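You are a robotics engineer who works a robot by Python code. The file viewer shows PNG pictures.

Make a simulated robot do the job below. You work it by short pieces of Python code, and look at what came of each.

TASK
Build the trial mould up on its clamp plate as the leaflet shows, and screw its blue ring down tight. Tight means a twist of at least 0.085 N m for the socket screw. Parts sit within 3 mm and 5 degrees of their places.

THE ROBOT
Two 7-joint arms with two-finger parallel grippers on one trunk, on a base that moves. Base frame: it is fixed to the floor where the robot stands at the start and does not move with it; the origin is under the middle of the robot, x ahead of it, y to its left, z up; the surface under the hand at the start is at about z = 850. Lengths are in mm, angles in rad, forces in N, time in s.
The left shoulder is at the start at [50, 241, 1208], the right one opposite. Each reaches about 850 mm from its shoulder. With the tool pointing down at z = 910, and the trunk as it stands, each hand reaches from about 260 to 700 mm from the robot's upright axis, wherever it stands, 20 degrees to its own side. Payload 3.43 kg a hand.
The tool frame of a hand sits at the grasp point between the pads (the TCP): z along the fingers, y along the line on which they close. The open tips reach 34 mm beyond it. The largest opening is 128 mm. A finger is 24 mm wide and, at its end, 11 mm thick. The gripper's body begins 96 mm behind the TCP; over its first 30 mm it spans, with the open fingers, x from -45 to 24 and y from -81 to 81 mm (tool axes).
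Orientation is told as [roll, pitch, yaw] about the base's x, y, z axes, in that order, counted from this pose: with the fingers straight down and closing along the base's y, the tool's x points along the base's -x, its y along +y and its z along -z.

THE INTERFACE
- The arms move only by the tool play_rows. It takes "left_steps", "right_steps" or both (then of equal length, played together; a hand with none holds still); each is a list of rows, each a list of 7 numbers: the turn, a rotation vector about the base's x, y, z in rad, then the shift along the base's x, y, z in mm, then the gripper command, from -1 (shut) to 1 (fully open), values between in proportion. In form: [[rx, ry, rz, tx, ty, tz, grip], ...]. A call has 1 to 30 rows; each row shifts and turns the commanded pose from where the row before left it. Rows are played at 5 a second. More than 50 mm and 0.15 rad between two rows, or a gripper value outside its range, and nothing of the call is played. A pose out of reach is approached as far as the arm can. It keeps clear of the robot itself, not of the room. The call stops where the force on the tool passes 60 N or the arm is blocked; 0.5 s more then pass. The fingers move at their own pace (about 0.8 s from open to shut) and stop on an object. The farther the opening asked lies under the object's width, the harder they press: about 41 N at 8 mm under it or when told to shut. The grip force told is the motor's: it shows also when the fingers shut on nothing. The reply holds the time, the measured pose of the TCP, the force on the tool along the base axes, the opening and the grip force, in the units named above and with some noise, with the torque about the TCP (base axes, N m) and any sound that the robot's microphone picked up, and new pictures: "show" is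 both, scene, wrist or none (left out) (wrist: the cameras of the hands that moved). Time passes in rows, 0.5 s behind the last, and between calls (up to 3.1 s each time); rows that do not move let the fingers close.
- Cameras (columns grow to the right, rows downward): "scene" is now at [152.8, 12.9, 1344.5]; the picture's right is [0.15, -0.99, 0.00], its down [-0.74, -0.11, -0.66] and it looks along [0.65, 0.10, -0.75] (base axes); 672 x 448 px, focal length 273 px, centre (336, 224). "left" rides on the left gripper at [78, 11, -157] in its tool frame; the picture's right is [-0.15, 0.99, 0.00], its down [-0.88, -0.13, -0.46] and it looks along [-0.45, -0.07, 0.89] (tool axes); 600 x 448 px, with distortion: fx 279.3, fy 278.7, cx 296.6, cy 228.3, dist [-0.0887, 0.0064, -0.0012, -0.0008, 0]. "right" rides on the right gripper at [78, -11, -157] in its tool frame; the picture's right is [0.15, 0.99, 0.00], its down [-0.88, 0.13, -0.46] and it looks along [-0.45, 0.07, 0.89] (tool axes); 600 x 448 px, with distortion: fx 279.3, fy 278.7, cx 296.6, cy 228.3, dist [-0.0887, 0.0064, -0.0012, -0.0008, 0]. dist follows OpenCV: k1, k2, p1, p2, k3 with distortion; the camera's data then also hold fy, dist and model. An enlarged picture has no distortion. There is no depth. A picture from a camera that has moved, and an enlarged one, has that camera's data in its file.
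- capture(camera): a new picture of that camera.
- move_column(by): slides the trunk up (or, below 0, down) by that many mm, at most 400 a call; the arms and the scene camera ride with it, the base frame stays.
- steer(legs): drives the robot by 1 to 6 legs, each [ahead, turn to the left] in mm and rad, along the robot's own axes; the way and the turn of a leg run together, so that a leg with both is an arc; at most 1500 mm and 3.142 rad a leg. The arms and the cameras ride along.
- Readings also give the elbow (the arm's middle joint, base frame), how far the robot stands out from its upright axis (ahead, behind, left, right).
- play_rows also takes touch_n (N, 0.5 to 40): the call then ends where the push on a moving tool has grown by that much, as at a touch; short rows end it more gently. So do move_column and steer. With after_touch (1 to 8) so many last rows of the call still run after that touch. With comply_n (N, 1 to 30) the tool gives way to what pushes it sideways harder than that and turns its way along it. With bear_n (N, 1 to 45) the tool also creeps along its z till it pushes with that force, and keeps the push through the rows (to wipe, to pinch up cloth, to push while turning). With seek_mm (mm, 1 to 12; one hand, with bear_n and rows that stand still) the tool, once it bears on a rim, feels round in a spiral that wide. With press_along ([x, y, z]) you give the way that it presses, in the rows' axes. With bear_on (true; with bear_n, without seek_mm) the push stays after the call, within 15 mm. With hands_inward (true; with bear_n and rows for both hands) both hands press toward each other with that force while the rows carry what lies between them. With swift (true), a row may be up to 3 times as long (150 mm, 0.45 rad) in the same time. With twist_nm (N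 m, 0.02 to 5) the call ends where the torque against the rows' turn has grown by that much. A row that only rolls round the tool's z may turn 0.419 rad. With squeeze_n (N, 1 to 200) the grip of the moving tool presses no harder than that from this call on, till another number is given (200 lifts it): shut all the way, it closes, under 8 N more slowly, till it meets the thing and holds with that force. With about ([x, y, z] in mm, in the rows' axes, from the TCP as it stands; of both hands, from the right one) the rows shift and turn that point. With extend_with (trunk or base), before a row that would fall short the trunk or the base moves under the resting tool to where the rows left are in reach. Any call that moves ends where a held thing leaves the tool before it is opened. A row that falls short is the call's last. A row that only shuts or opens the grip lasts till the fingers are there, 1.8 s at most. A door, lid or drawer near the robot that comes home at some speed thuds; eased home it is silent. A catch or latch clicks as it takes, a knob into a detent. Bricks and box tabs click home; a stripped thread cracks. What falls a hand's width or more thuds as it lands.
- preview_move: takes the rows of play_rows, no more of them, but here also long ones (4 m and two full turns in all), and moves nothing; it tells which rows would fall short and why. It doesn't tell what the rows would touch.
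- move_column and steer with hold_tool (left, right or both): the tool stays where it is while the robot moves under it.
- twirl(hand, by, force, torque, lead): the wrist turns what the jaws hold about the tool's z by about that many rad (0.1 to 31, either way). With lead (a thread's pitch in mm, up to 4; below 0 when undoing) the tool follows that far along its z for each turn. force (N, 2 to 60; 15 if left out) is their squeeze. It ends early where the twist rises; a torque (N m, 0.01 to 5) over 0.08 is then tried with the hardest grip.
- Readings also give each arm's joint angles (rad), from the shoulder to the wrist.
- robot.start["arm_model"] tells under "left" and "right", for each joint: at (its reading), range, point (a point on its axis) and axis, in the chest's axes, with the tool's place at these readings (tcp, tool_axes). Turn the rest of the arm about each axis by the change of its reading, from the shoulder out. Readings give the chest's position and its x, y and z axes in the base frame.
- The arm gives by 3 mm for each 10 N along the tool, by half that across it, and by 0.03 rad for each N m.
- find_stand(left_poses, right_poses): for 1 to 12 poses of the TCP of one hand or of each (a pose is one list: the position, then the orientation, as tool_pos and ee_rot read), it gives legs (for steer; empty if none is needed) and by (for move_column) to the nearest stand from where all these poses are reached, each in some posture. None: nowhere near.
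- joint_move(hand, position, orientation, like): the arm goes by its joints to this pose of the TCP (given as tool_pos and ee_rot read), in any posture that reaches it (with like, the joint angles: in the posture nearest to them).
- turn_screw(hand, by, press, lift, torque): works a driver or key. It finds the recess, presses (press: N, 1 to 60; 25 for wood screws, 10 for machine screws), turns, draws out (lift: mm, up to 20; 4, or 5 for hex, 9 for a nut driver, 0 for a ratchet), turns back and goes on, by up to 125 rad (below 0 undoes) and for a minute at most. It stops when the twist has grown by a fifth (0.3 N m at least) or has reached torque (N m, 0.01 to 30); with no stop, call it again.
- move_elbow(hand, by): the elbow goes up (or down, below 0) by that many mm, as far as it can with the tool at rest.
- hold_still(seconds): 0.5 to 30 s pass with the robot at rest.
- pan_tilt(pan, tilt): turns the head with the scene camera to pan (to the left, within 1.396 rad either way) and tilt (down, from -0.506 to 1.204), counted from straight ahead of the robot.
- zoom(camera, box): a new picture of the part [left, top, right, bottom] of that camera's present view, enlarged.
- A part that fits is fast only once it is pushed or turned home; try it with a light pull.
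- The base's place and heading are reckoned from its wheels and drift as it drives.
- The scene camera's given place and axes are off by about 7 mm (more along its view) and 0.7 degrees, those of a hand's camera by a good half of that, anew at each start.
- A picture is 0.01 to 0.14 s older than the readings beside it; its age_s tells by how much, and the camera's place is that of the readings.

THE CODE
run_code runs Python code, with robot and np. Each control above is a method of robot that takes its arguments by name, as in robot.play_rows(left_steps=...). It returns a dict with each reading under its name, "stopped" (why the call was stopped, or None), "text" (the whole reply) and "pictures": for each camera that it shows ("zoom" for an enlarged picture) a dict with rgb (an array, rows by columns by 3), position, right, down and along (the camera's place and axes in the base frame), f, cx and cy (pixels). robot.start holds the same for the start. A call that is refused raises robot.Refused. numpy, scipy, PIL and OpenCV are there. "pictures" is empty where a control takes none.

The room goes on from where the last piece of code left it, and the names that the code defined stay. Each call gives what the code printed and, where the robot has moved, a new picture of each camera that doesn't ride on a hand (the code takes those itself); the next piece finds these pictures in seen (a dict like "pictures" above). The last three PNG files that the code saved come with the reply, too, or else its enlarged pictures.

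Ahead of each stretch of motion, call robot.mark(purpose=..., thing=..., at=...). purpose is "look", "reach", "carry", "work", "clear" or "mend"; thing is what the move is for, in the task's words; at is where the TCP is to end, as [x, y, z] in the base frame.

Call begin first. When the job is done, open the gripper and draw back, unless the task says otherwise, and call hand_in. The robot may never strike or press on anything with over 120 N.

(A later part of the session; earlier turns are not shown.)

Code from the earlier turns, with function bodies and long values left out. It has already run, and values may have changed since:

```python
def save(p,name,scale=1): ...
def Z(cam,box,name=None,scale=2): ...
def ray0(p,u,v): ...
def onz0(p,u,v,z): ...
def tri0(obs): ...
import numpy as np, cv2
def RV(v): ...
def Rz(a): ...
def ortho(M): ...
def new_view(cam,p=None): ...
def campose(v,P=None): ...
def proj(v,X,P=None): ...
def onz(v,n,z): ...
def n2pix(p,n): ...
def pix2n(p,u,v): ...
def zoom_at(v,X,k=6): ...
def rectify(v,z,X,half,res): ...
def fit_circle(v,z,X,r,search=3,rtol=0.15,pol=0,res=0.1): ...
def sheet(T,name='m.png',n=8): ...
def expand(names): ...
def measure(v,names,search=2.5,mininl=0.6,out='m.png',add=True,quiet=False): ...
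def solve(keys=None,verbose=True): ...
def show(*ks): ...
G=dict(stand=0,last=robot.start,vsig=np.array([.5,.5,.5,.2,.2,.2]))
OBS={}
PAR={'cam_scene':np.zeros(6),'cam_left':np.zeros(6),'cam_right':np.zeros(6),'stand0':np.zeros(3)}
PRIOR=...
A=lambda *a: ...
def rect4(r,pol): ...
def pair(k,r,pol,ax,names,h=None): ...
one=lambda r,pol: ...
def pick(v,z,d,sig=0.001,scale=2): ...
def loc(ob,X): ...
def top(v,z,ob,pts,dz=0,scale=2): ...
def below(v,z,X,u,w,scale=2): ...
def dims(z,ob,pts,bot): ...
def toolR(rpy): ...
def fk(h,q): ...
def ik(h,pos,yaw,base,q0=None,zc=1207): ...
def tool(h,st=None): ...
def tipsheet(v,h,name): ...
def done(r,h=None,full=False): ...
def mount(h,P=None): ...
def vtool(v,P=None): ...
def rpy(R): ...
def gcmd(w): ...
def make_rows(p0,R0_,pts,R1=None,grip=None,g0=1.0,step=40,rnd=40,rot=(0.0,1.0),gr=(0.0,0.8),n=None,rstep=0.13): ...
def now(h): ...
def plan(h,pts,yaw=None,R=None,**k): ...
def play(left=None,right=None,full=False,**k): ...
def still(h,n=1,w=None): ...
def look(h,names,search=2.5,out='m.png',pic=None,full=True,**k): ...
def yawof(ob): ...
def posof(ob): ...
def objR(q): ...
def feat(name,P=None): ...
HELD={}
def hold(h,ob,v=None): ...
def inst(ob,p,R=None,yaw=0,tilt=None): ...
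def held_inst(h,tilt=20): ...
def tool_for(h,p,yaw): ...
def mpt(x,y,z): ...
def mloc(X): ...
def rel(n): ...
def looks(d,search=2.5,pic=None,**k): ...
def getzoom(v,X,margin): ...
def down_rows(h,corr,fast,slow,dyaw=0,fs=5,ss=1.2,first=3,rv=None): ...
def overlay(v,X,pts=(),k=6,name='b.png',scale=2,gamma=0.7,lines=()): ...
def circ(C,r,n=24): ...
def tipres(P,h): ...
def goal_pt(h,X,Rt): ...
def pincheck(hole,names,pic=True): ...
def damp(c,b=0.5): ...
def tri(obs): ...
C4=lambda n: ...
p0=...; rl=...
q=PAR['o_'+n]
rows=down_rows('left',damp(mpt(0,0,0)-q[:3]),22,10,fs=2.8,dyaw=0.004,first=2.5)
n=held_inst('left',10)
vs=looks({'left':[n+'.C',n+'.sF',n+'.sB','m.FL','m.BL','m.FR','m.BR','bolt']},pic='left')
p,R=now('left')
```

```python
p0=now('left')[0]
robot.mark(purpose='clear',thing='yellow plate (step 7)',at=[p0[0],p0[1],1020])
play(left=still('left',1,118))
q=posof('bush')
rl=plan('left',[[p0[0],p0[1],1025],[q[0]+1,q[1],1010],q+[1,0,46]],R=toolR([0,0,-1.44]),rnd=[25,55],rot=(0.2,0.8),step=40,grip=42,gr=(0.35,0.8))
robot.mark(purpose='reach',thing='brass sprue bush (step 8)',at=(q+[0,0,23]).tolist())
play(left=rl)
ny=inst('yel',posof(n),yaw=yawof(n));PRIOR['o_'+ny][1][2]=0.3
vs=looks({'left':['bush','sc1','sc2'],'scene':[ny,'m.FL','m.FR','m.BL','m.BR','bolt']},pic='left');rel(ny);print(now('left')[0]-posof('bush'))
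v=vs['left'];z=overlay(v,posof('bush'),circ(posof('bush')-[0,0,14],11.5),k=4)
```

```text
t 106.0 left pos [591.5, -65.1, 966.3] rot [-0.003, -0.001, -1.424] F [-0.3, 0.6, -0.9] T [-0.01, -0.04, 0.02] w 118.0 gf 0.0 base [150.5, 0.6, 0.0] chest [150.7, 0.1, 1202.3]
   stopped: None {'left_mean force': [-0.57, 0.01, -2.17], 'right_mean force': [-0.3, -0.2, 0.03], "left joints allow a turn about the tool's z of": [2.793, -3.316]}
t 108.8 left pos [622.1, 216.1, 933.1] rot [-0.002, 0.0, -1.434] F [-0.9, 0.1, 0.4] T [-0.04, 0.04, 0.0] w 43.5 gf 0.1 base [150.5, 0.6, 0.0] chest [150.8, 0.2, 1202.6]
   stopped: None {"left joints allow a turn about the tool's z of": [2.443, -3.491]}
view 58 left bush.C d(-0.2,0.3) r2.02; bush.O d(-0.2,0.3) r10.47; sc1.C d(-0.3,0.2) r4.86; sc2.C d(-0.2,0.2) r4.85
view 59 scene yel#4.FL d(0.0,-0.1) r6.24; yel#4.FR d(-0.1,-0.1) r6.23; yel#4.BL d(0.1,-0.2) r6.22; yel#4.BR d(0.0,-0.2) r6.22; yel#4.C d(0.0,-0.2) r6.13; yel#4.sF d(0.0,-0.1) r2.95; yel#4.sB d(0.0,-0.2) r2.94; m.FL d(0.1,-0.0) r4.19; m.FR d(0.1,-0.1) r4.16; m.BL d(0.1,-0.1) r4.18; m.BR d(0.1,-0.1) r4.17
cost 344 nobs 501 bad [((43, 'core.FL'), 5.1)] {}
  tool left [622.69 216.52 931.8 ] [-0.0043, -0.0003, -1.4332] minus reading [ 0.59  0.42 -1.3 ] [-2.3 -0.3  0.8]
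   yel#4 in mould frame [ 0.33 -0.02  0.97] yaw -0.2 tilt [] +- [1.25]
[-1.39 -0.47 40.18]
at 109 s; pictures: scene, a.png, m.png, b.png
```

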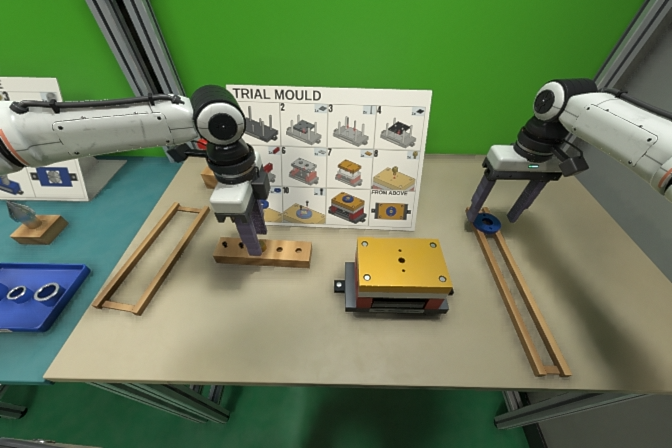

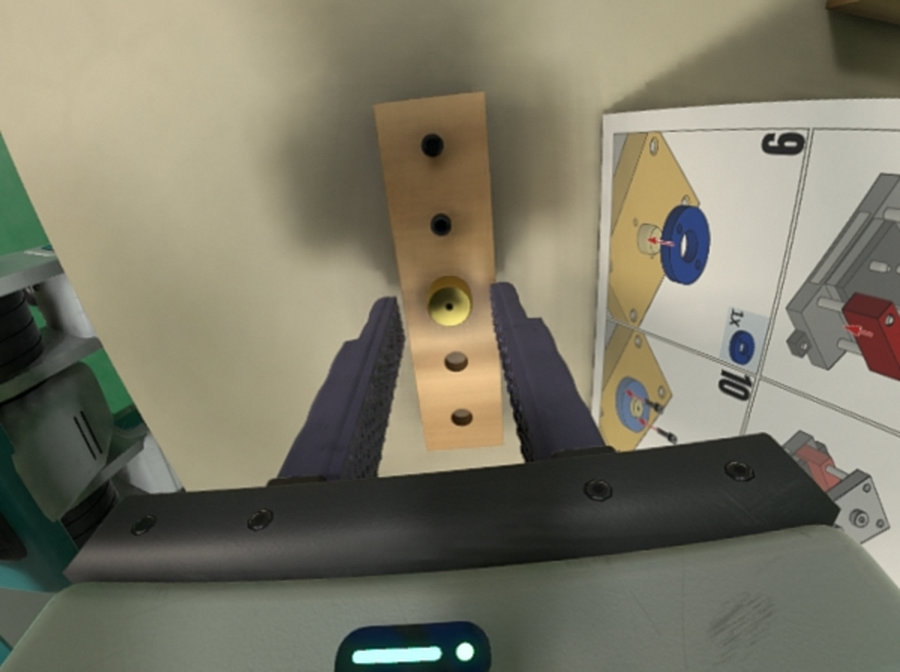

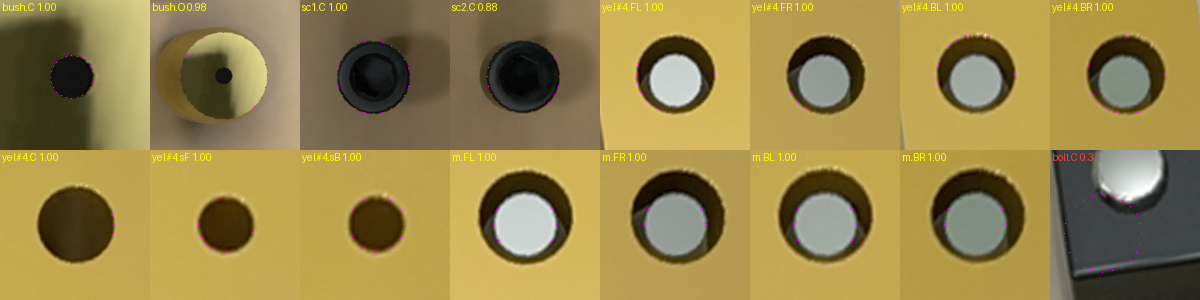

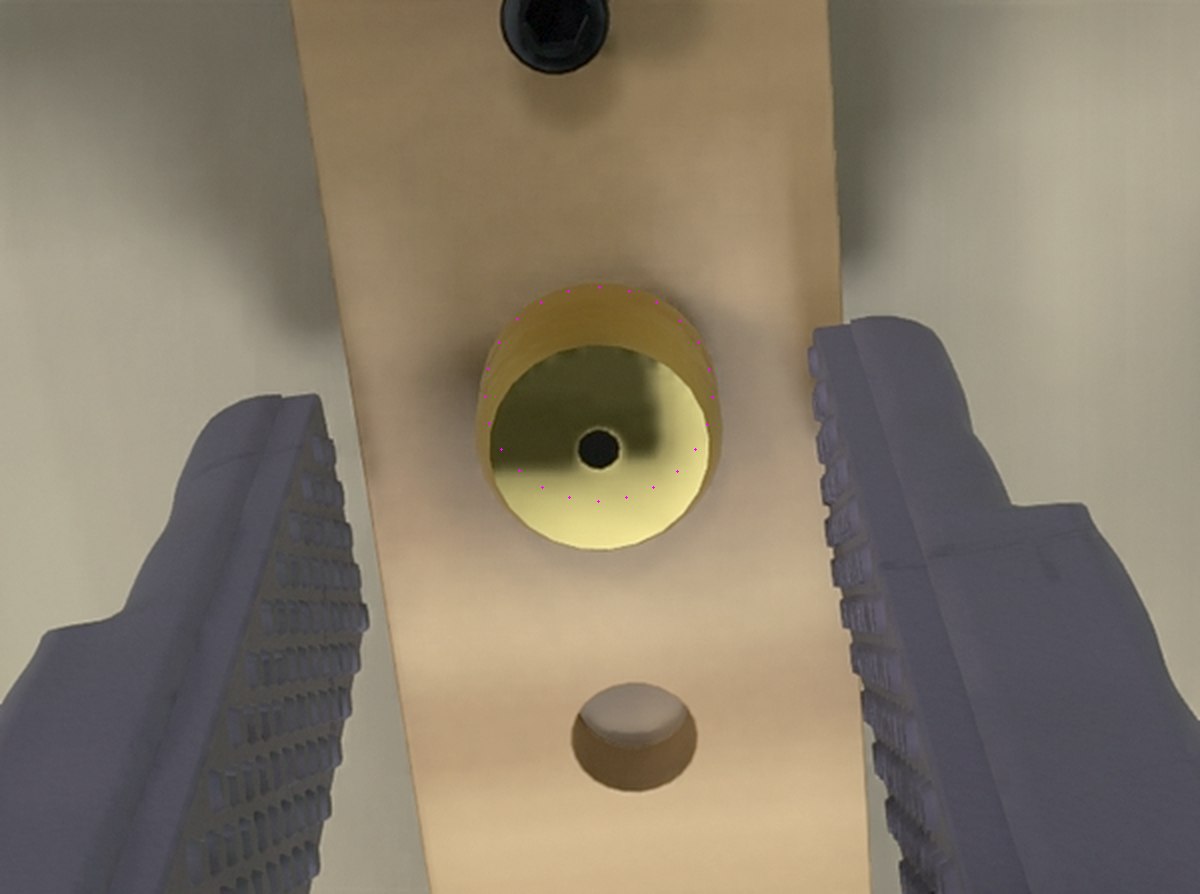

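```python
vs=looks({'right':['ring']},quiet=True)
q=posof('bush');g=posof('ring');pl=now('left')[0];pr=now('right')[0];print(pr-g,yawof('ring'))
rl=plan('left',[np.r_[pl[:2]+damp(q-pl),q[2]+22]],n=3)
rr=plan('right',[np.r_[pr[:2]+damp(g-pr),g[2]+25.5]],n=3)
play(left=np.r_[rl,still('left',1,0)],right=np.r_[rr,still('right',1,0)])
n=inst('bush',q);PRIOR['o_'+n][1][2]=0.1
nr=inst('ring',g,yaw=yawof('ring'));PRIOR['o_'+nr][1][2]=0.1
vs=looks({'left':[n,'sc1','sc2'],'right':[nr],'scene':[nr,ny+'.FR',ny+'.BL']})
hold('left',n);hold('right',nr);print(posof(n)-posof('bush'),PAR['o_'+nr]-PAR['o_ring'])
```

```text
cost 345 nobs 504 bad [((43, 'core.FL'), 5.1)] {}
  tool right [ 787.49 -275.63  921.22] [-0.0034, -0.002, 0.1391] minus reading [ 0.29  0.27 -0.18] [-0.4 -0.   0.1]
[-2.25  0.02 46.51] 0.14573422331417007
t 110.9 left pos [623.5, 217.8, 914.4] rot [-0.002, 0.0, -1.434] F [0.7, 0.6, -0.2] T [-0.01, 0.01, 0.02] w 22.7 gf 41.4 base [150.5, 0.6, 0.0] chest [150.7, 0.1, 1202.6]
t 110.9 right pos [787.9, -276.6, 900.8] rot [-0.001, -0.002, 0.139] F [-0.9, 1.0, -0.3] T [0.06, 0.01, 0.01] w 58.6 gf 41.1 base [150.5, 0.6, 0.0] chest [150.7, 0.1, 1202.6]
   stopped: None {"left joints allow a turn about the tool's z of": [2.443, -3.491], "right joints allow a turn about the tool's z of": [2.793, -3.142]}
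view 61 left bush#1.C d(0.1,-0.7) r2.04; bush#1.O d(0.1,-0.7) r10.53; sc1.C d(-0.1,-0.3) r4.88; sc2.C d(-0.0,-0.5) r4.87
view 62 right ring#1.C d(0.1,0.6) r12.26; ring#1.F d(0.0,0.6) r3.43; ring#1.B d(0.2,0.6) r3.40
view 63 scene ring#1.C d(0.1,-0.4) r12.11; ring#1.F d(0.1,-0.3) r3.26; ring#1.B d(0.1,-0.4) r3.30; yel#4.FR d(0.0,0.0) r6.23; yel#4.BL d(0.1,0.0) r6.22
cost 350 nobs 516 bad [((43, 'core.FL'), 5.1)] {}
  tool left [624.2  217.59 915.05] [-0.0027, -0.001, -1.4335] minus reading [ 0.7  -0.21  0.65] [-0.7 -1.   0.5]
  tool right [ 789.   -275.58  901.09] [-0.0024, -0.0022, 0.1392] minus reading [1.1  1.02 0.29] [-1.4 -0.2  0.2]
  in hand bush#1 [-0.62 -0.03 23.42] [   2.7    1.  1433.5]
  in hand ring#1 [-0.51 -0.14 26.37] [2.4 2.2 6.1]
[ 0.13 -0.05  0.1 ] [-0.16 -0.08  0.16 -0.49]
at 111 s; pictures: scene, m.png
```

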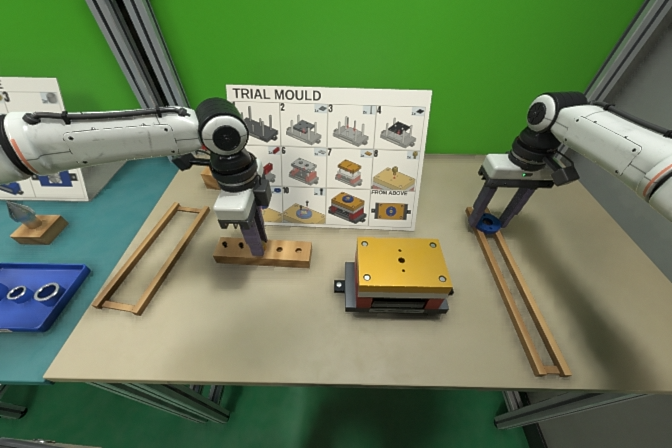

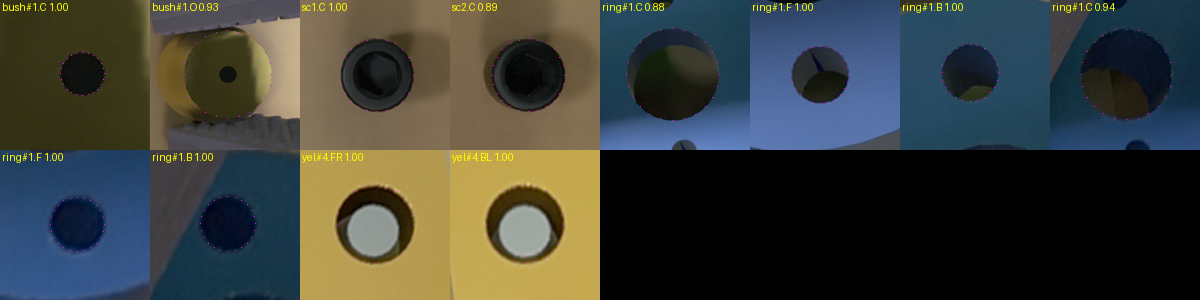

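```python
p0,Rn=now('left');hole=feat(ny+'.C');p=goal_pt('left',hole+[0,0,45],Rn)
robot.mark(purpose='carry',thing='brass sprue bush into the yellow plate (step 8)',at=(p+[0,0,-31]).tolist())
rows=plan('left',[[p0[0],p0[1],1050],[p[0],p[1],1050],p],rnd=[85,25],step=36)
play(left=rows)
n=held_inst('left',None)
vs=looks({'left':[n]+C4(ny)+['bolt']},pic='left');v=vs['left'];p,R=now('left');q=p+R@HELD['left'][1];hole=feat(ny+'.C')
print(q-hole,posof(n)-hole)
z=overlay(v,q-[0,0,25],circ(q,10.5,12)+circ(q-[0,0,34],6,12)+circ(hole,6.2),k=5,name='a.png')
v=new_view('scene');z=overlay(v,q-[0,0,25],circ(q,10.5,12)+circ(q-[0,0,34],6,12)+circ(hole,6.2),name='b.png')
```

```text
t 114.1 left pos [593.2, -63.1, 1017.0] rot [-0.002, 0.0, -1.434] F [0.1, -0.6, 0.0] T [0.0, 0.0, 0.01] w 22.7 gf 40.9 base [150.5, 0.6, 0.0] chest [150.3, 0.1, 1201.0]
   stopped: None {"left joints allow a turn about the tool's z of": [2.793, -3.142]}
view 64 left bush#2.C d(-1.3,-0.6) r2.02; bush#2.O d(-1.3,-0.5) r10.45; yel#4.FL d(0.1,-0.5) r6.33; yel#4.BL d(-0.1,-0.6) r6.35; bolt.C d(-0.1,-0.9) r4.37
cost 353 nobs 521 bad [((43, 'core.FL'), 5.1)] {}
  tool left [ 593.1   -62.98 1016.96] [-0.004, 0.0005, -1.4331] minus reading [-0.1   0.12 -0.04] [-2.   0.5  0.9]
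[ 2.3   0.06 44.1 ] [ 2.3   0.01 44.  ]
at 114 s; pictures: scene, m.png, a.png, b.png
```

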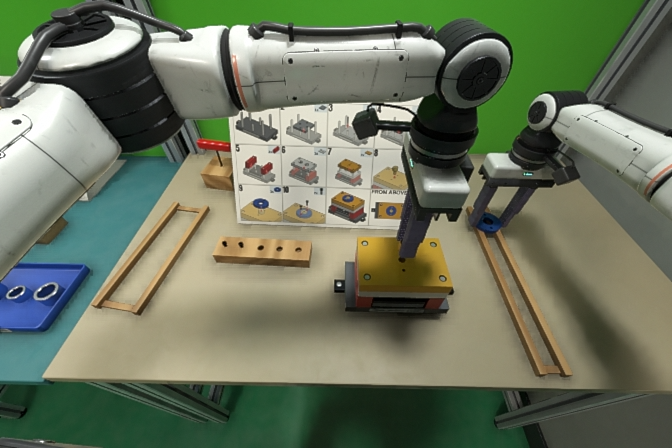

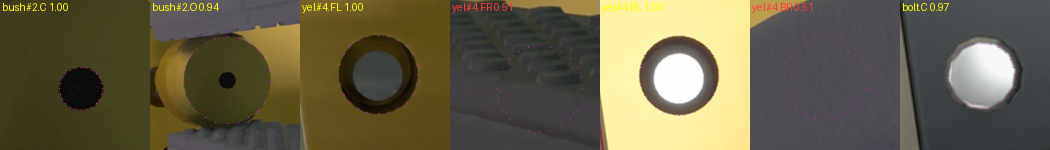

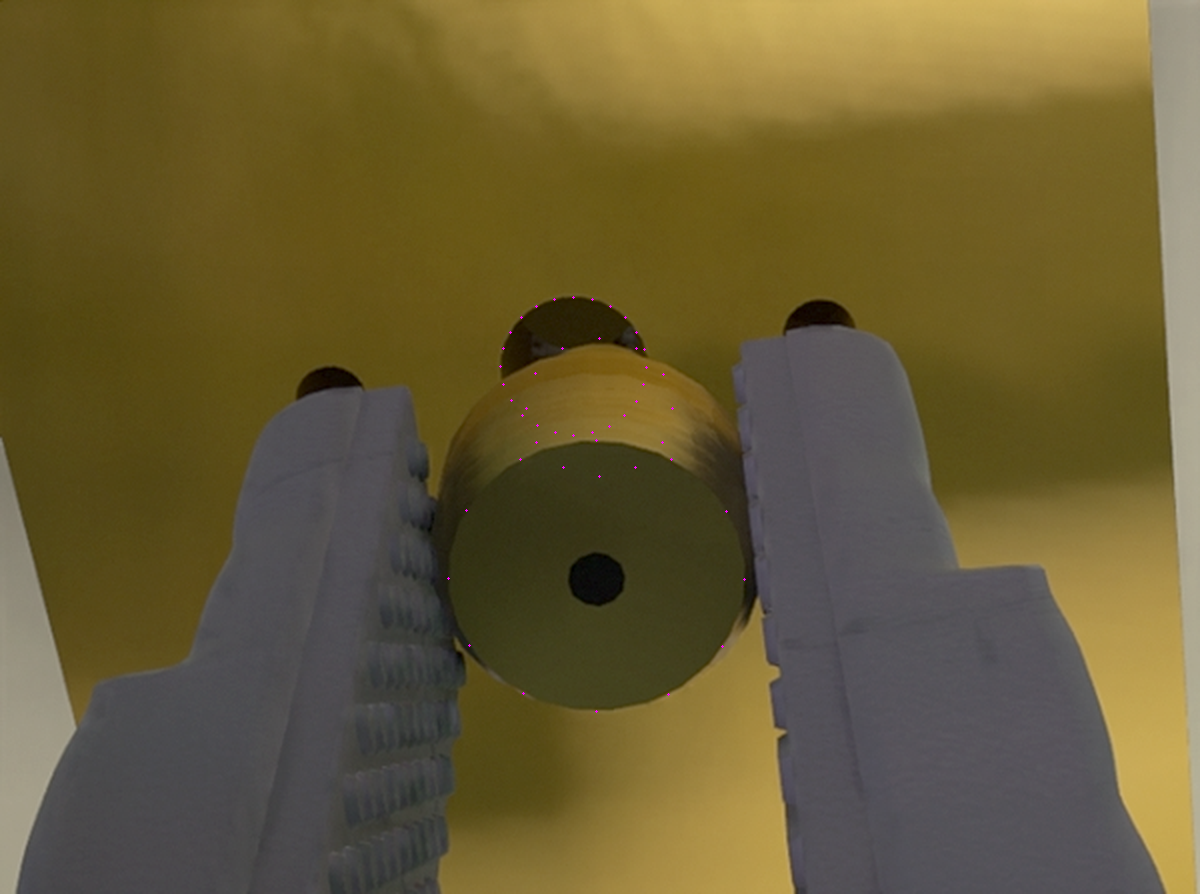

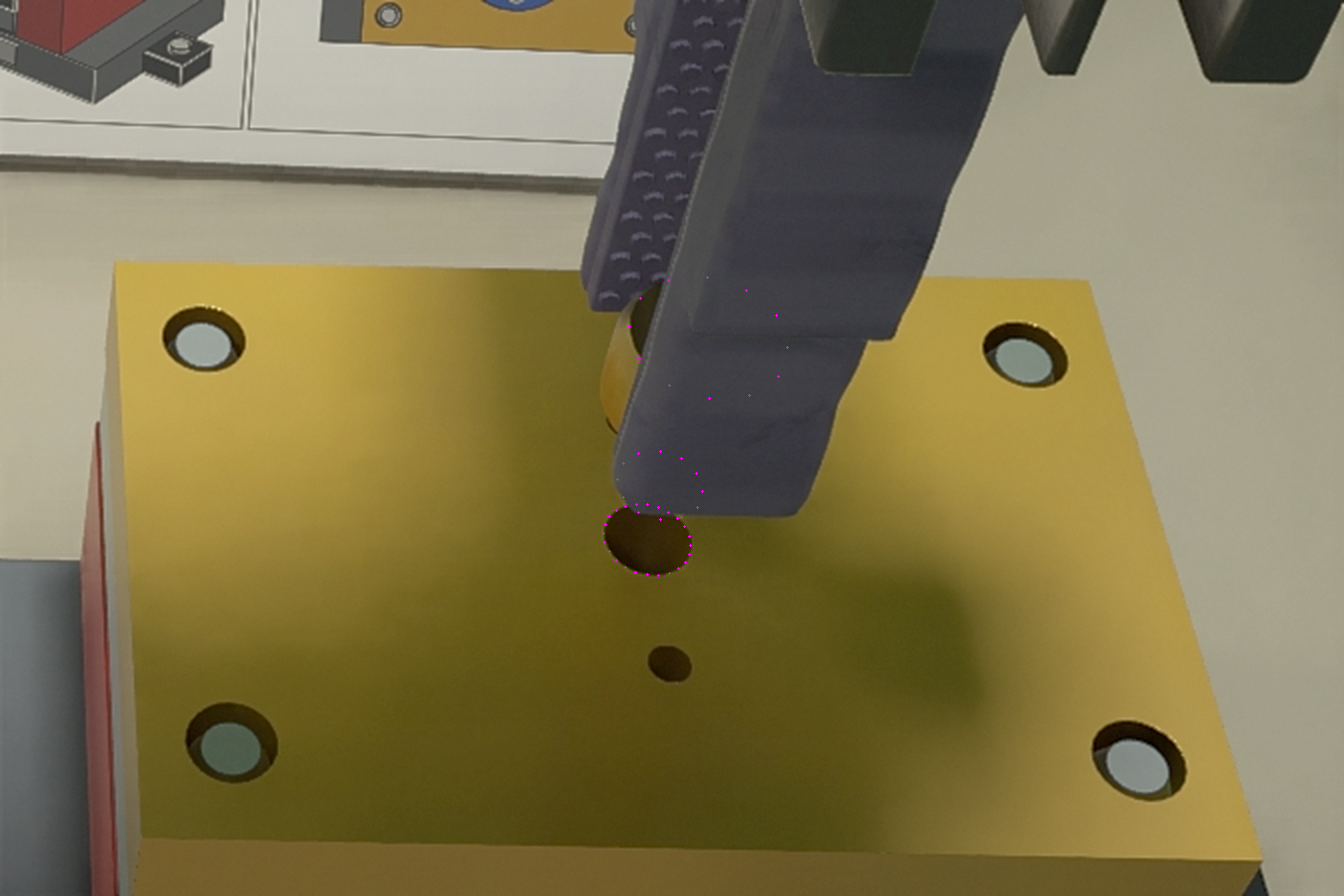

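```python
def check(h,target,names,full=False):
    v=new_view(h);measure(v,names,quiet=True,out=None);solve(None if full else ['v%d'%v['id']],verbose=False)
    p,R=vtool(v);e=p+R@HELD[h][1]-(feat(target) if isinstance(target,str) else target)
    print('  tool',p,np.round(rpy(R),4).tolist(),'n',sum(k[0]==v['id'] for k in OBS),'held-target',e);return e
YN=[ny+'.FL',ny+'.BL','m.FL','m.BL','bolt']
play(left=[[0,0,0,-1.0,0,-3,-1],[0,0,0,-0.6,0,-3,-1]],touch_n=4)
e=check('left',ny+'.C',YN)
```

```text
t 114.9 left pos [591.9, -62.3, 1012.8] rot [-0.002, 0.0, -1.434] F [-0.2, 0.3, -0.7] T [-0.01, 0.0, -0.01] w 22.7 gf 41.3 base [150.5, 0.6, 0.0] chest [150.3, 0.0, 1201.0]
   stopped: None {"left joints allow a turn about the tool's z of": [2.793, -3.142]}
  tool [ 591.87  -63.22 1012.09] [-0.0036, 0.0012, -1.433] n 5 held-target [ 1.08 -0.16 39.23]
at 115 s; pictures: scene, 567_zoom.png, 568_zoom.png, 569_zoom.png
```

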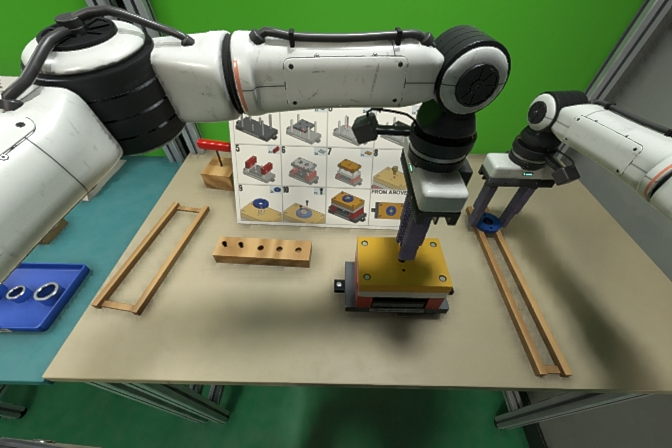

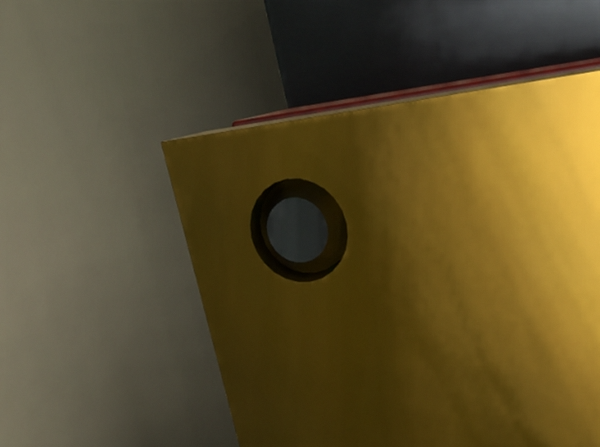

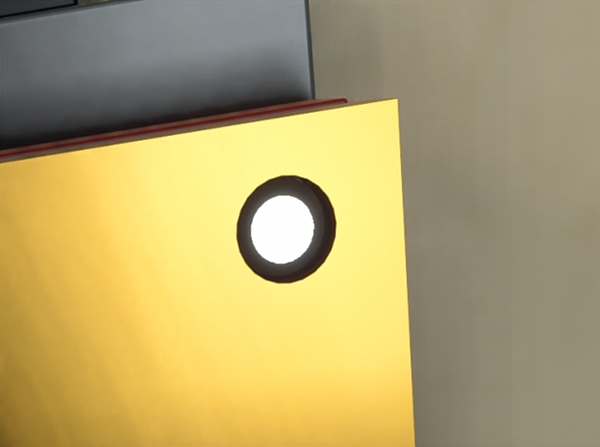

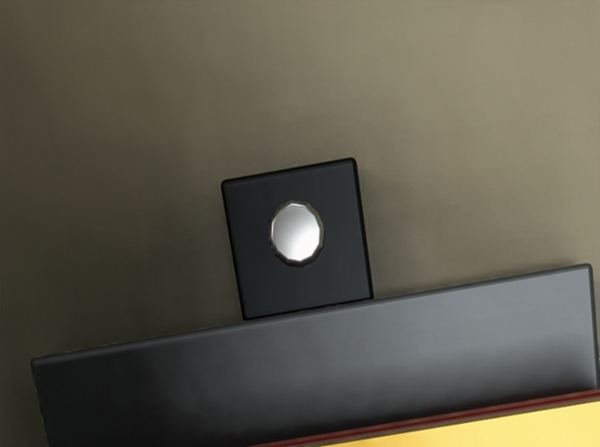

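```python
def check(h,target,names,full=False):
    v=new_view(h);measure(v,names,quiet=True,out='m.png');solve(None if full else ['v%d'%v['id']],verbose=False)
    p,R=vtool(v);e=p+R@HELD[h][1]-(feat(target) if isinstance(target,str) else target)
    print('  tool',p,np.round(rpy(R),4).tolist(),'n',sum(k[0]==v['id'] for k in OBS),'held-target',e);return e
rows=np.r_[down_rows('left',(-0.9,0.1),10,0,first=1.5,fs=1.5),down_rows('left',(0,0),12,7,first=3,fs=3)]
play(left=rows,touch_n=5)
e=check('left',ny+'.C',YN)
```

```text
t 118.8 left pos [588.7, -62.1, 987.6] rot [-0.002, 0.0, -1.434] F [0.2, 0.7, 0.7] T [0.03, -0.02, 0.03] w 22.7 gf 41.5 base [150.5, 0.6, 0.0] chest [150.3, 0.1, 1200.9]
   stopped: stopped in row 17 (left hand): the force on the tool changed by as much as was asked; the commanded pose now lies on the row's line, as far along as the tool got {"left joints allow a turn about the tool's z of": [2.793, -3.142], 'stopped in row 17 (left hand)': "the force on the tool changed by as much as was asked; the commanded pose now lies on the row's line, as far along as the tool got"}
  tool [590.29 -62.94 986.61] [-0.0029, 0.0012, -1.4338] n 5 held-target [-0.48  0.12 13.75]
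at 119 s; pictures: scene, m.png
```

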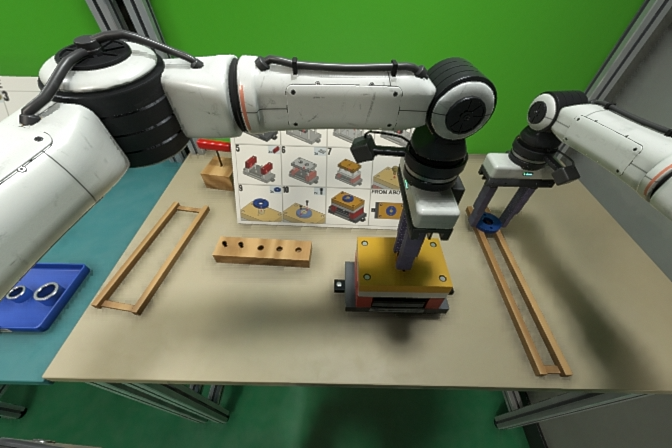

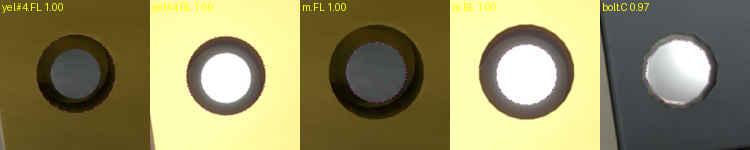

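```python
p0=now('left')[0]
vs=looks({'right':[nr]},quiet=True);pr=now('right')[0]
robot.mark(purpose='clear',thing='brass sprue bush (step 8)',at=[p0[0],p0[1],1030])
play(left=[[0,0,0,0.2,0,0,gcmd(40)]])
q=posof('sc2')
rl=plan('left',[[p0[0],p0[1],1035],[q[0],q[1],1015],q+[0,0,48]],R=toolR([0,0,0.115]),rnd=[25,55],rot=(0.1,0.9),step=40,grip=24,gr=(0.35,0.8))
p,R=tool_for('right',feat(ny+'.C')+[0.5,0,31],yawof(ny));print(rpy(R))
rr=plan('right',[[pr[0],pr[1],1040],[p[0],p[1],1040],p],R=R,rnd=[90,25],step=34)
rr=np.r_[still('right',max(3,len(rl)-len(rr))),rr];print(len(rl),len(rr))
robot.mark(purpose='carry',thing='blue ring over the bush (step 9), left hand on to the first screw',at=(p+[0,0,-21]).tolist())
play(left=rl,right=rr)
n=held_inst('right',10)
vs=looks({'right':[n]+C4(ny),'left':['sc1','sc2'],'scene':[n,ny+'.FL',ny+'.FR',ny+'.BL']},pic='right',search=3)
rel(n);hold('right',n);rel(ny)
```

```text
cost 372 nobs 534 bad [((43, 'core.FL'), 5.2)] {}
  tool right [ 788.86 -275.44  901.25] [-0.0025, -0.0022, 0.1394] minus reading [0.96 1.06 0.45] [-1.5 -0.2  0.4]
t 119.3 left pos [589.7, -62.5, 986.4] rot [-0.003, -0.001, -1.434] F [-0.5, 0.9, 0.4] T [0.01, -0.01, -0.03] w 39.4 gf 0.0 base [150.5, 0.6, 0.0] chest [150.2, 0.1, 1201.0]
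   stopped: None {"left joints allow a turn about the tool's z of": [2.793, -3.142]}
[-0.   -0.    0.14]
17 18
t 123.3 left pos [618.4, 256.6, 937.7] rot [0.001, 0.007, 0.115] F [-0.1, -0.7, 0.0] T [0.0, 0.02, 0.0] w 23.4 gf 0.1 base [150.5, 0.6, 0.0] chest [149.8, -0.1, 1207.4]
t 123.3 right pos [589.3, -63.5, 1006.5] rot [-0.001, -0.002, 0.139] F [0.7, -0.6, -1.8] T [0.04, -0.01, 0.01] w 58.6 gf 40.5 base [150.5, 0.6, 0.0] chest [149.8, -0.1, 1207.4]
   stopped: None {"left joints allow a turn about the tool's z of": [3.84, -1.92], "right joints allow a turn about the tool's z of": [1.745, -4.014]}
view 69 right ring#2.C d(1.1,0.8) r12.22; ring#2.F d(1.0,0.8) r3.40; ring#2.B d(1.3,0.7) r3.34; yel#4.FL d(0.2,0.1) r6.39; yel#4.FR d(0.3,-0.7) r6.37
view 70 left sc1.C d(0.8,0.4) r4.73; sc2.C d(0.8,0.2) r4.76
view 71 scene ring#2.C d(0.5,1.2) r12.14; ring#2.F d(0.5,1.2) r3.35; ring#2.B d(0.4,1.1) r3.31; yel#4.FL d(-0.0,0.0) r6.28; yel#4.FR d(-0.0,0.0) r6.27; yel#4.BL d(-0.0,0.1) r6.22
cost 381 nobs 547 bad [((43, 'core.FL'), 5.2)] {}
  tool right [ 590.85  -62.29 1006.26] [-0.0015, -0.0027, 0.1375] minus reading [ 1.55  1.21 -0.24] [-0.5 -0.7 -1.5]
  tool left [618.74 256.99 936.93] [0.0015, 0.008, 0.1173] minus reading [ 0.34  0.39 -0.77] [0.5 1.  2.3]
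   ring#2 in mould frame [ 1.3   1.16 31.33] yaw -2.3 tilt [ 1.61 -1.04] +- [1.72 9.92 4.3 ]
  in hand ring#2 [-0.56 -0.12 26.49] [2.9 1.5 5.5]
   yel#4 in mould frame [0.3  0.01 1.01] yaw -0.4 tilt [] +- [0.65]
at 123 s; pictures: scene, a.png, m.png
```

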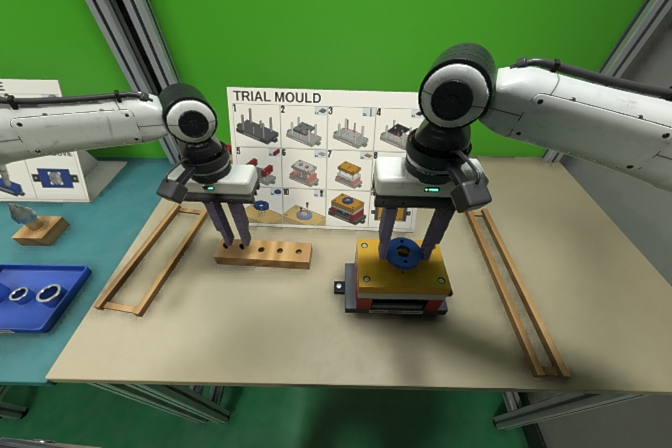

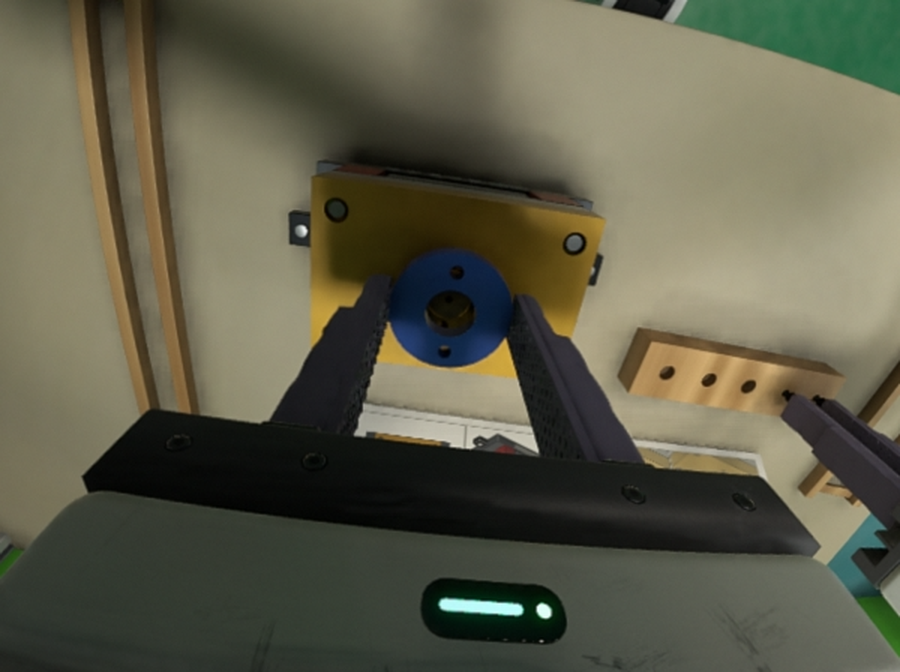

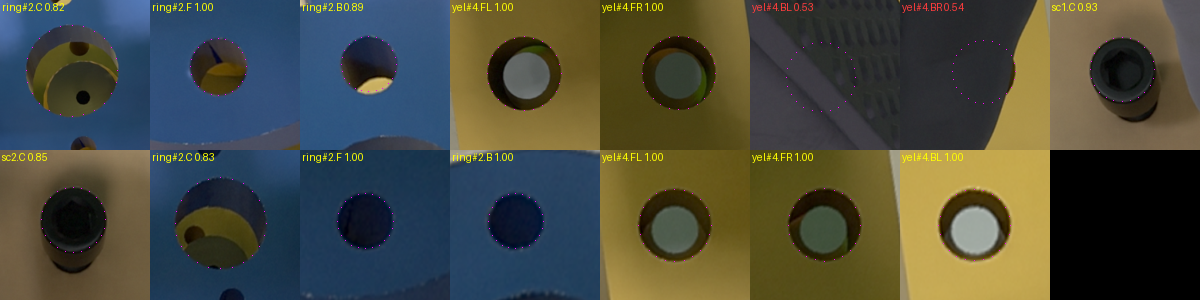

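```python
nb=inst('bush',feat(ny+'.C')+[0,0,14]);PRIOR['o_'+nb][1][2]=0.2
measure(vs['right'],[nb+'.C'],out=None,search=1.5);solve(verbose=False);print('bush',posof(nb)-feat(ny+'.C'))
c=damp(feat(ny+'.C')-posof(n),0.5)
rows=down_rows('right',c,16,9,first=2,fs=1.8,dyaw=0.001)
play(right=rows,touch_n=5)
n=held_inst('right',5)
vs=looks({'right':[n+'.F',n+'.B',ny+'.FL',ny+'.FR','m.FL','m.FR'],'scene':[n+'.F',n+'.B',ny+'.FL',ny+'.FR',ny+'.BL']},search=3)
rel(n);hold('right',n);rel(ny)
```

```text
view 69 right bush#3.C d(-0.3,0.3) r2.00
bush [-0.3   0.25 14.  ]
t 127.3 right pos [590.0, -64.4, 985.8] rot [-0.001, -0.002, 0.139] F [-0.1, 1.0, -0.2] T [0.03, -0.01, 0.01] w 58.6 gf 40.8 base [150.5, 0.6, 0.0] chest [149.7, -0.1, 1207.3]
   stopped: stopped in row 17 (right hand): the force on the tool changed by as much as was asked; the commanded pose now lies on the row's line, as far along as the tool got {"right joints allow a turn about the tool's z of": [1.745, -4.014], 'stopped in row 17 (right hand)': "the force on the tool changed by as much as was asked; the commanded pose now lies on the row's line, as far along as the tool got"}
view 72 right ring#3.F d(0.7,0.4) r3.41; ring#3.B d(0.9,0.3) r3.40; yel#4.FL d(0.8,0.2) r6.36; yel#4.FR d(0.8,-0.1) r6.36; m.FL d(0.9,0.2) r4.07; m.FR d(0.8,-0.2) r4.07
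view 73 scene ring#3.F d(0.0,0.2) r3.34; ring#3.B d(0.0,0.2) r3.31; yel#4.FL d(-0.1,0.0) r6.29; yel#4.FR d(-0.1,0.0) r6.28; yel#4.BL d(-0.1,0.0) r6.21
cost 386 nobs 559 bad [((43, 'core.FL'), 5.2)] {}
  tool right [590.82 -63.83 985.93] [-0.0027, -0.0024, 0.1374] minus reading [0.82 0.57 0.13] [-1.7 -0.4 -1.6]
   ring#3 in mould frame [ 0.89 -0.42 11.14] yaw -2.1 tilt [1.88 0.48] +- [1.68 4.97 3.44]
  in hand ring#3 [-0.43 -0.14 26.3 ] [4.7 2.6 5.8]
   yel#4 in mould frame [0.27 0.01 0.95] yaw -0.5 tilt [] +- [0.57]
at 127 s; pictures: scene, m.png
```

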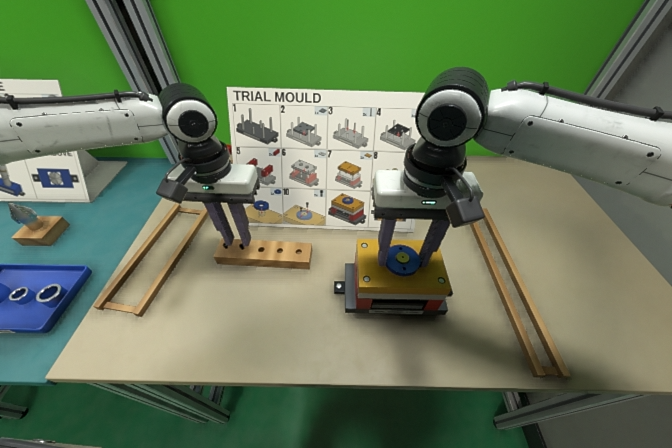

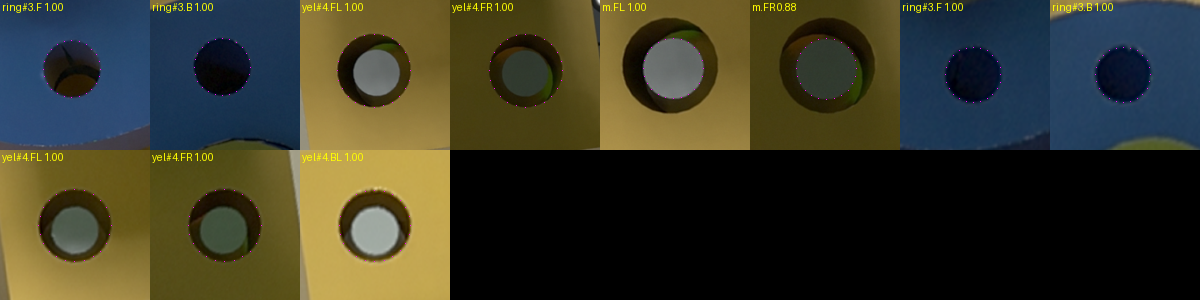

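```python
play(right=[[0,0,0,-0.45,0.22,0,-1],[0,0,0,0,0,0,-1]])
RN=[ny+'.FL',ny+'.FR','m.FL','m.FR']
e=check('right',ny+'.C',RN)
```

```text
t 127.8 right pos [588.5, -63.6, 987.4] rot [-0.001, -0.004, 0.139] F [0.0, -0.3, -0.1] T [0.07, -0.01, 0.02] w 58.6 gf 41.2 base [150.5, 0.6, 0.0] chest [149.8, -0.1, 1207.3]
   stopped: None {"right joints allow a turn about the tool's z of": [1.745, -4.014]}
  tool [589.96 -63.94 985.94] [-0.0008, -0.0026, 0.1381] n 4 held-target [-0.19 -0.39 10.19]
at 128 s; pictures: scene, m.png
```

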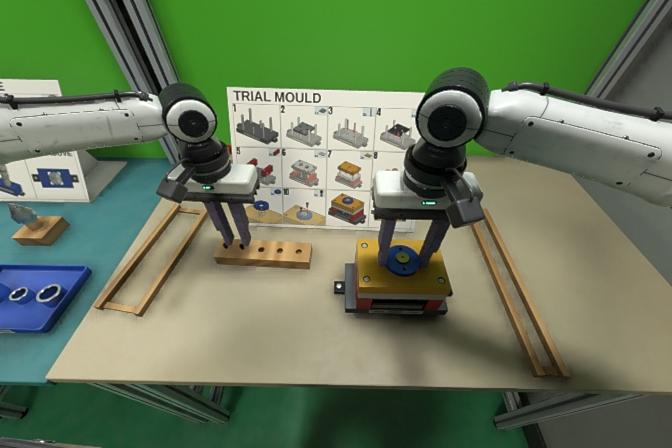

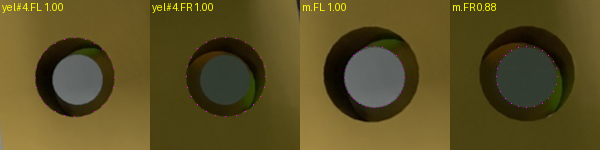

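```python
p0=now('right')[0]
vs=looks({'left':['sc1','sc2','h1','h2']},quiet=True);pl,Rl=now('left');q=posof('sc2');print(pl-q)
rl=plan('left',[np.r_[pl[:2]+damp(q-pl),q[2]+28]],n=3,R=toolR([0.001,0.002,0.117]))
robot.mark(purpose='clear',thing='blue ring (step 9)',at=[660,-300,1060])
play(right=still('right',1,82))
rr=plan('right',[[p0[0],p0[1],1050],[660,-300,1060]],rnd=[40],step=40)
robot.mark(purpose='reach',thing='first socket screw (step 10)',at=(q+[0,0,28]).tolist())
play(left=np.r_[still('left',len(rr)-len(rl)),rl],right=rr)
nr=inst('ring',feat(ny+'.C')+[0,0,10],yaw=yawof(ny));PRIOR['o_'+nr][1][2]=0.15
vs=looks({'left':['sc1','sc2','h1','h2'],'right':[nr+'.F',nr+'.B']+C4(ny),'scene':[nr+'.F',nr+'.B']+C4(ny)},pic='right');rel(nr);rel(ny);print(now('left')[0]-posof('sc2'))
```

```text
cost 393 nobs 567 bad [((43, 'core.FL'), 5.2)] {}
  tool left [618.84 257.01 937.51] [0.0015, 0.0074, 0.1167] minus reading [ 0.34  0.41 -0.59] [0.5 0.4 1.7]
[-1.21  0.14 48.27]
t 128.6 right pos [588.4, -63.8, 987.3] rot [-0.001, -0.002, 0.139] F [0.0, -0.5, 0.1] T [0.0, -0.04, 0.0] w 82.1 gf 0.0 base [150.5, 0.6, 0.0] chest [149.7, -0.1, 1207.4]
   stopped: None {'left_mean force': [0.17, -0.17, 0.05], 'right_mean force': [0.07, 0.01, 0.08], "right joints allow a turn about the tool's z of": [1.745, -4.014]}
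t 131.1 left pos [619.2, 256.4, 919.0] rot [0.001, -0.003, 0.117] F [0.0, 0.1, -0.2] T [0.02, -0.01, 0.01] w 23.4 gf 0.0 base [150.5, 0.6, 0.0] chest [149.3, -1.0, 1206.5]
t 131.1 right pos [661.8, -303.1, 1057.4] rot [0.001, -0.002, 0.139] F [-0.4, 0.3, 0.2] T [-0.01, -0.02, 0.02] w 82.1 gf 0.0 base [150.5, 0.6, 0.0] chest [149.3, -1.0, 1206.5]
   stopped: None {"left joints allow a turn about the tool's z of": [3.84, -1.92], "right joints allow a turn about the tool's z of": [2.443, -3.491]}
view 76 left sc1.C d(0.7,-0.1) r4.72; sc2.C d(0.7,-0.2) r4.73; h1.C d(0.7,-0.3) r6.88; h2.C d(0.6,-0.3) r6.85
view 77 right ring#4.F d(-0.8,0.7) r3.34; ring#4.B d(-0.7,0.8) r3.33; yel#4.FL d(-1.0,1.2) r6.32; yel#4.FR d(-0.6,0.7) r6.32; yel#4.BL d(-0.8,1.4) r6.32; yel#4.BR d(-0.5,1.0) r6.32
view 78 scene ring#4.F d(-0.1,-0.3) r3.27; ring#4.B d(-0.0,-0.3) r3.26; yel#4.FL d(-0.1,0.1) r6.24; yel#4.FR d(-0.0,0.1) r6.24; yel#4.BL d(-0.1,0.1) r6.23; yel#4.BR d(-0.0,0.1) r6.21
cost 402 nobs 583 bad [((43, 'core.FL'), 5.2)] {}
  tool left [619.76 256.87 917.95] [0.0019, -0.0037, 0.1166] minus reading [ 0.56  0.47 -1.05] [ 0.9 -0.7 -0.4]
  tool right [ 660.94 -302.23 1057.64] [0.0011, -0.0025, 0.1381] minus reading [-0.86  0.87  0.24] [ 0.1 -0.5 -0.9]
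   ring#4 in mould frame [ 0.12 -0.35 10.97] yaw -1.8 tilt [] +- [2.19]
   yel#4 in mould frame [0.26 0.02 0.91] yaw -0.4 tilt [] +- [0.52]
[-0.31 -0.   28.74]
at 131 s; pictures: scene, a.png, m.png
```

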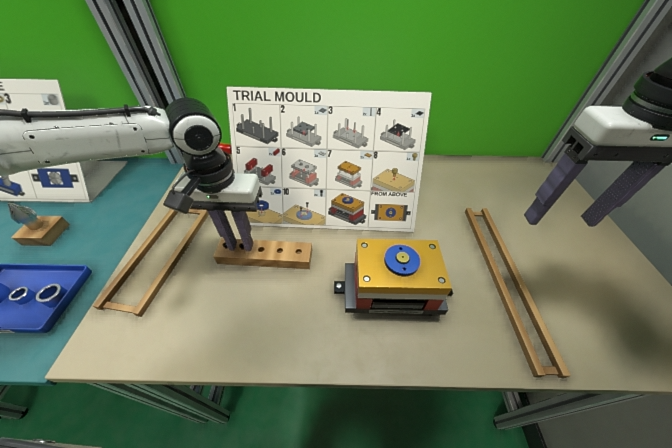

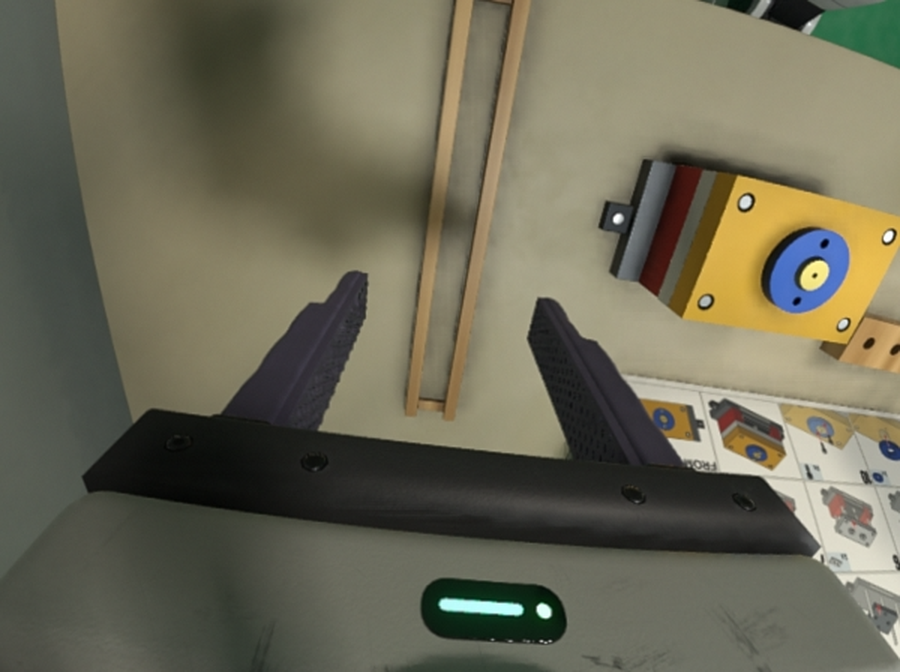

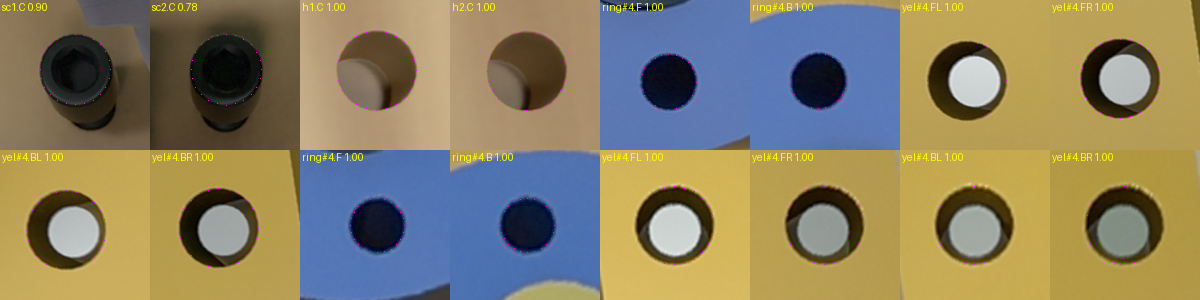

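```python
play(left=still('left',1,0),squeeze_n=22)
q=posof('sc2');n=inst('sc2',q);PRIOR['o_'+n][1][2]=0.1
vs=looks({'left':[n,'sc1','h1','h2']},mininl=0.5);hold('left',n);print(posof(n)-q)
if 6<G['last']['left_grip_width']<11:
    p0,Rn=now('left');hole=feat(nr+'.B');p=goal_pt('left',hole+[1,0.3,33],Rn)
    robot.mark(purpose='carry',thing='first socket screw into the blue ring (step 10)',at=(p+[0,0,-20]).tolist())
    rows=plan('left',[[p0[0],p0[1],1055],[p[0],p[1],1055],p],rnd=[90,25],step=36)
    play(left=rows)
    n=held_inst('left',None)
    vs=looks({'left':[nr+'.F',ny+'.FL',ny+'.FR',ny+'.BL'],'right':C4(ny),'scene':[ny+'.FL',ny+'.FR',ny+'.BL']});v=vs['left'];p,R=now('left');q=p+R@HELD['left'][1];hole=feat(nr+'.B')
    print(q-hole)
    pts=circ(q,4.7,12)+circ(q-[0,0,22],3,12)+circ(hole,3.4)
    z=overlay(v,q-[0,0,15],pts,name='a.png');z=overlay(vs['scene'],q-[0,0,15],pts,name='b.png');z=overlay(vs['right'],q-[0,0,15],pts,name='c.png')
```

```text
t 132.4 left pos [619.2, 256.4, 919.0] rot [0.001, -0.003, 0.117] F [-0.4, -0.1, -0.3] T [-0.03, 0.0, 0.01] w 8.5 gf 21.8 base [150.5, 0.6, 0.0] chest [149.3, -1.0, 1206.5]
   stopped: None {'left_mean force': [-0.27, -0.16, -0.13], 'right_mean force': [-0.12, 0.07, -0.3], "left joints allow a turn about the tool's z of": [3.84, -1.92]}
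view 79 left sc2#1.C d(1.0,-0.5) r4.34; sc1.C d(0.8,-0.1) r4.71; h1.C d(0.8,-0.3) r6.88; h2.C d(0.8,-0.4) r6.85
cost 403 nobs 587 bad [((43, 'core.FL'), 5.2)] {}
  tool left [619.7  256.86 917.86] [0.0019, -0.0038, 0.1166] minus reading [ 0.5   0.46 -1.14] [ 0.9 -0.8 -0.4]
  in hand sc2#1 [-0.44 -0.46 28.65] [  -1.9    3.8 -116.6]
[ 0.23 -0.35  0.  ]
t 135.8 left pos [610.3, -60.9, 1021.0] rot [-0.002, 0.002, 0.116] F [-0.2, 0.2, -0.9] T [0.01, 0.01, -0.03] w 8.5 gf 21.9 base [150.5, 0.6, 0.0] chest [150.1, 0.5, 1208.1]
   stopped: None {"left joints allow a turn about the tool's z of": [4.363, -1.571]}
view 80 left ring#4.F d(1.6,0.8) r3.38; yel#4.FL d(1.7,0.8) r6.35; yel#4.FR d(1.6,0.9) r6.33; yel#4.BL d(1.6,0.7) r6.32
view 81 right yel#4.FL d(0.3,-3.6) r6.24; yel#4.FR d(0.2,-2.5) r6.27; yel#4.BR d(-0.3,-2.4) r6.26
view 82 scene yel#4.FL d(-0.1,-0.0) r6.27; yel#4.FR d(-0.0,-0.0) r6.24; yel#4.BL d(-0.0,-0.0) r6.24
cost 423 nobs 597 bad [((43, 'core.FL'), 5.3)] {}
  tool left [ 611.61  -60.76 1019.85] [-0.0013, 0.0019, 0.1155] minus reading [ 1.31  0.14 -1.15] [ 0.7 -0.1 -0.5]
  tool right [ 660.92 -301.48 1057.22] [-0.0021, -0.0028, 0.1381] minus reading [ 0.52  0.72 -0.88] [-1.1  1.2 -0.9]
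[ 0.65 -0.22 31.75]
at 136 s; pictures: scene, a.png, b.png, c.png
```

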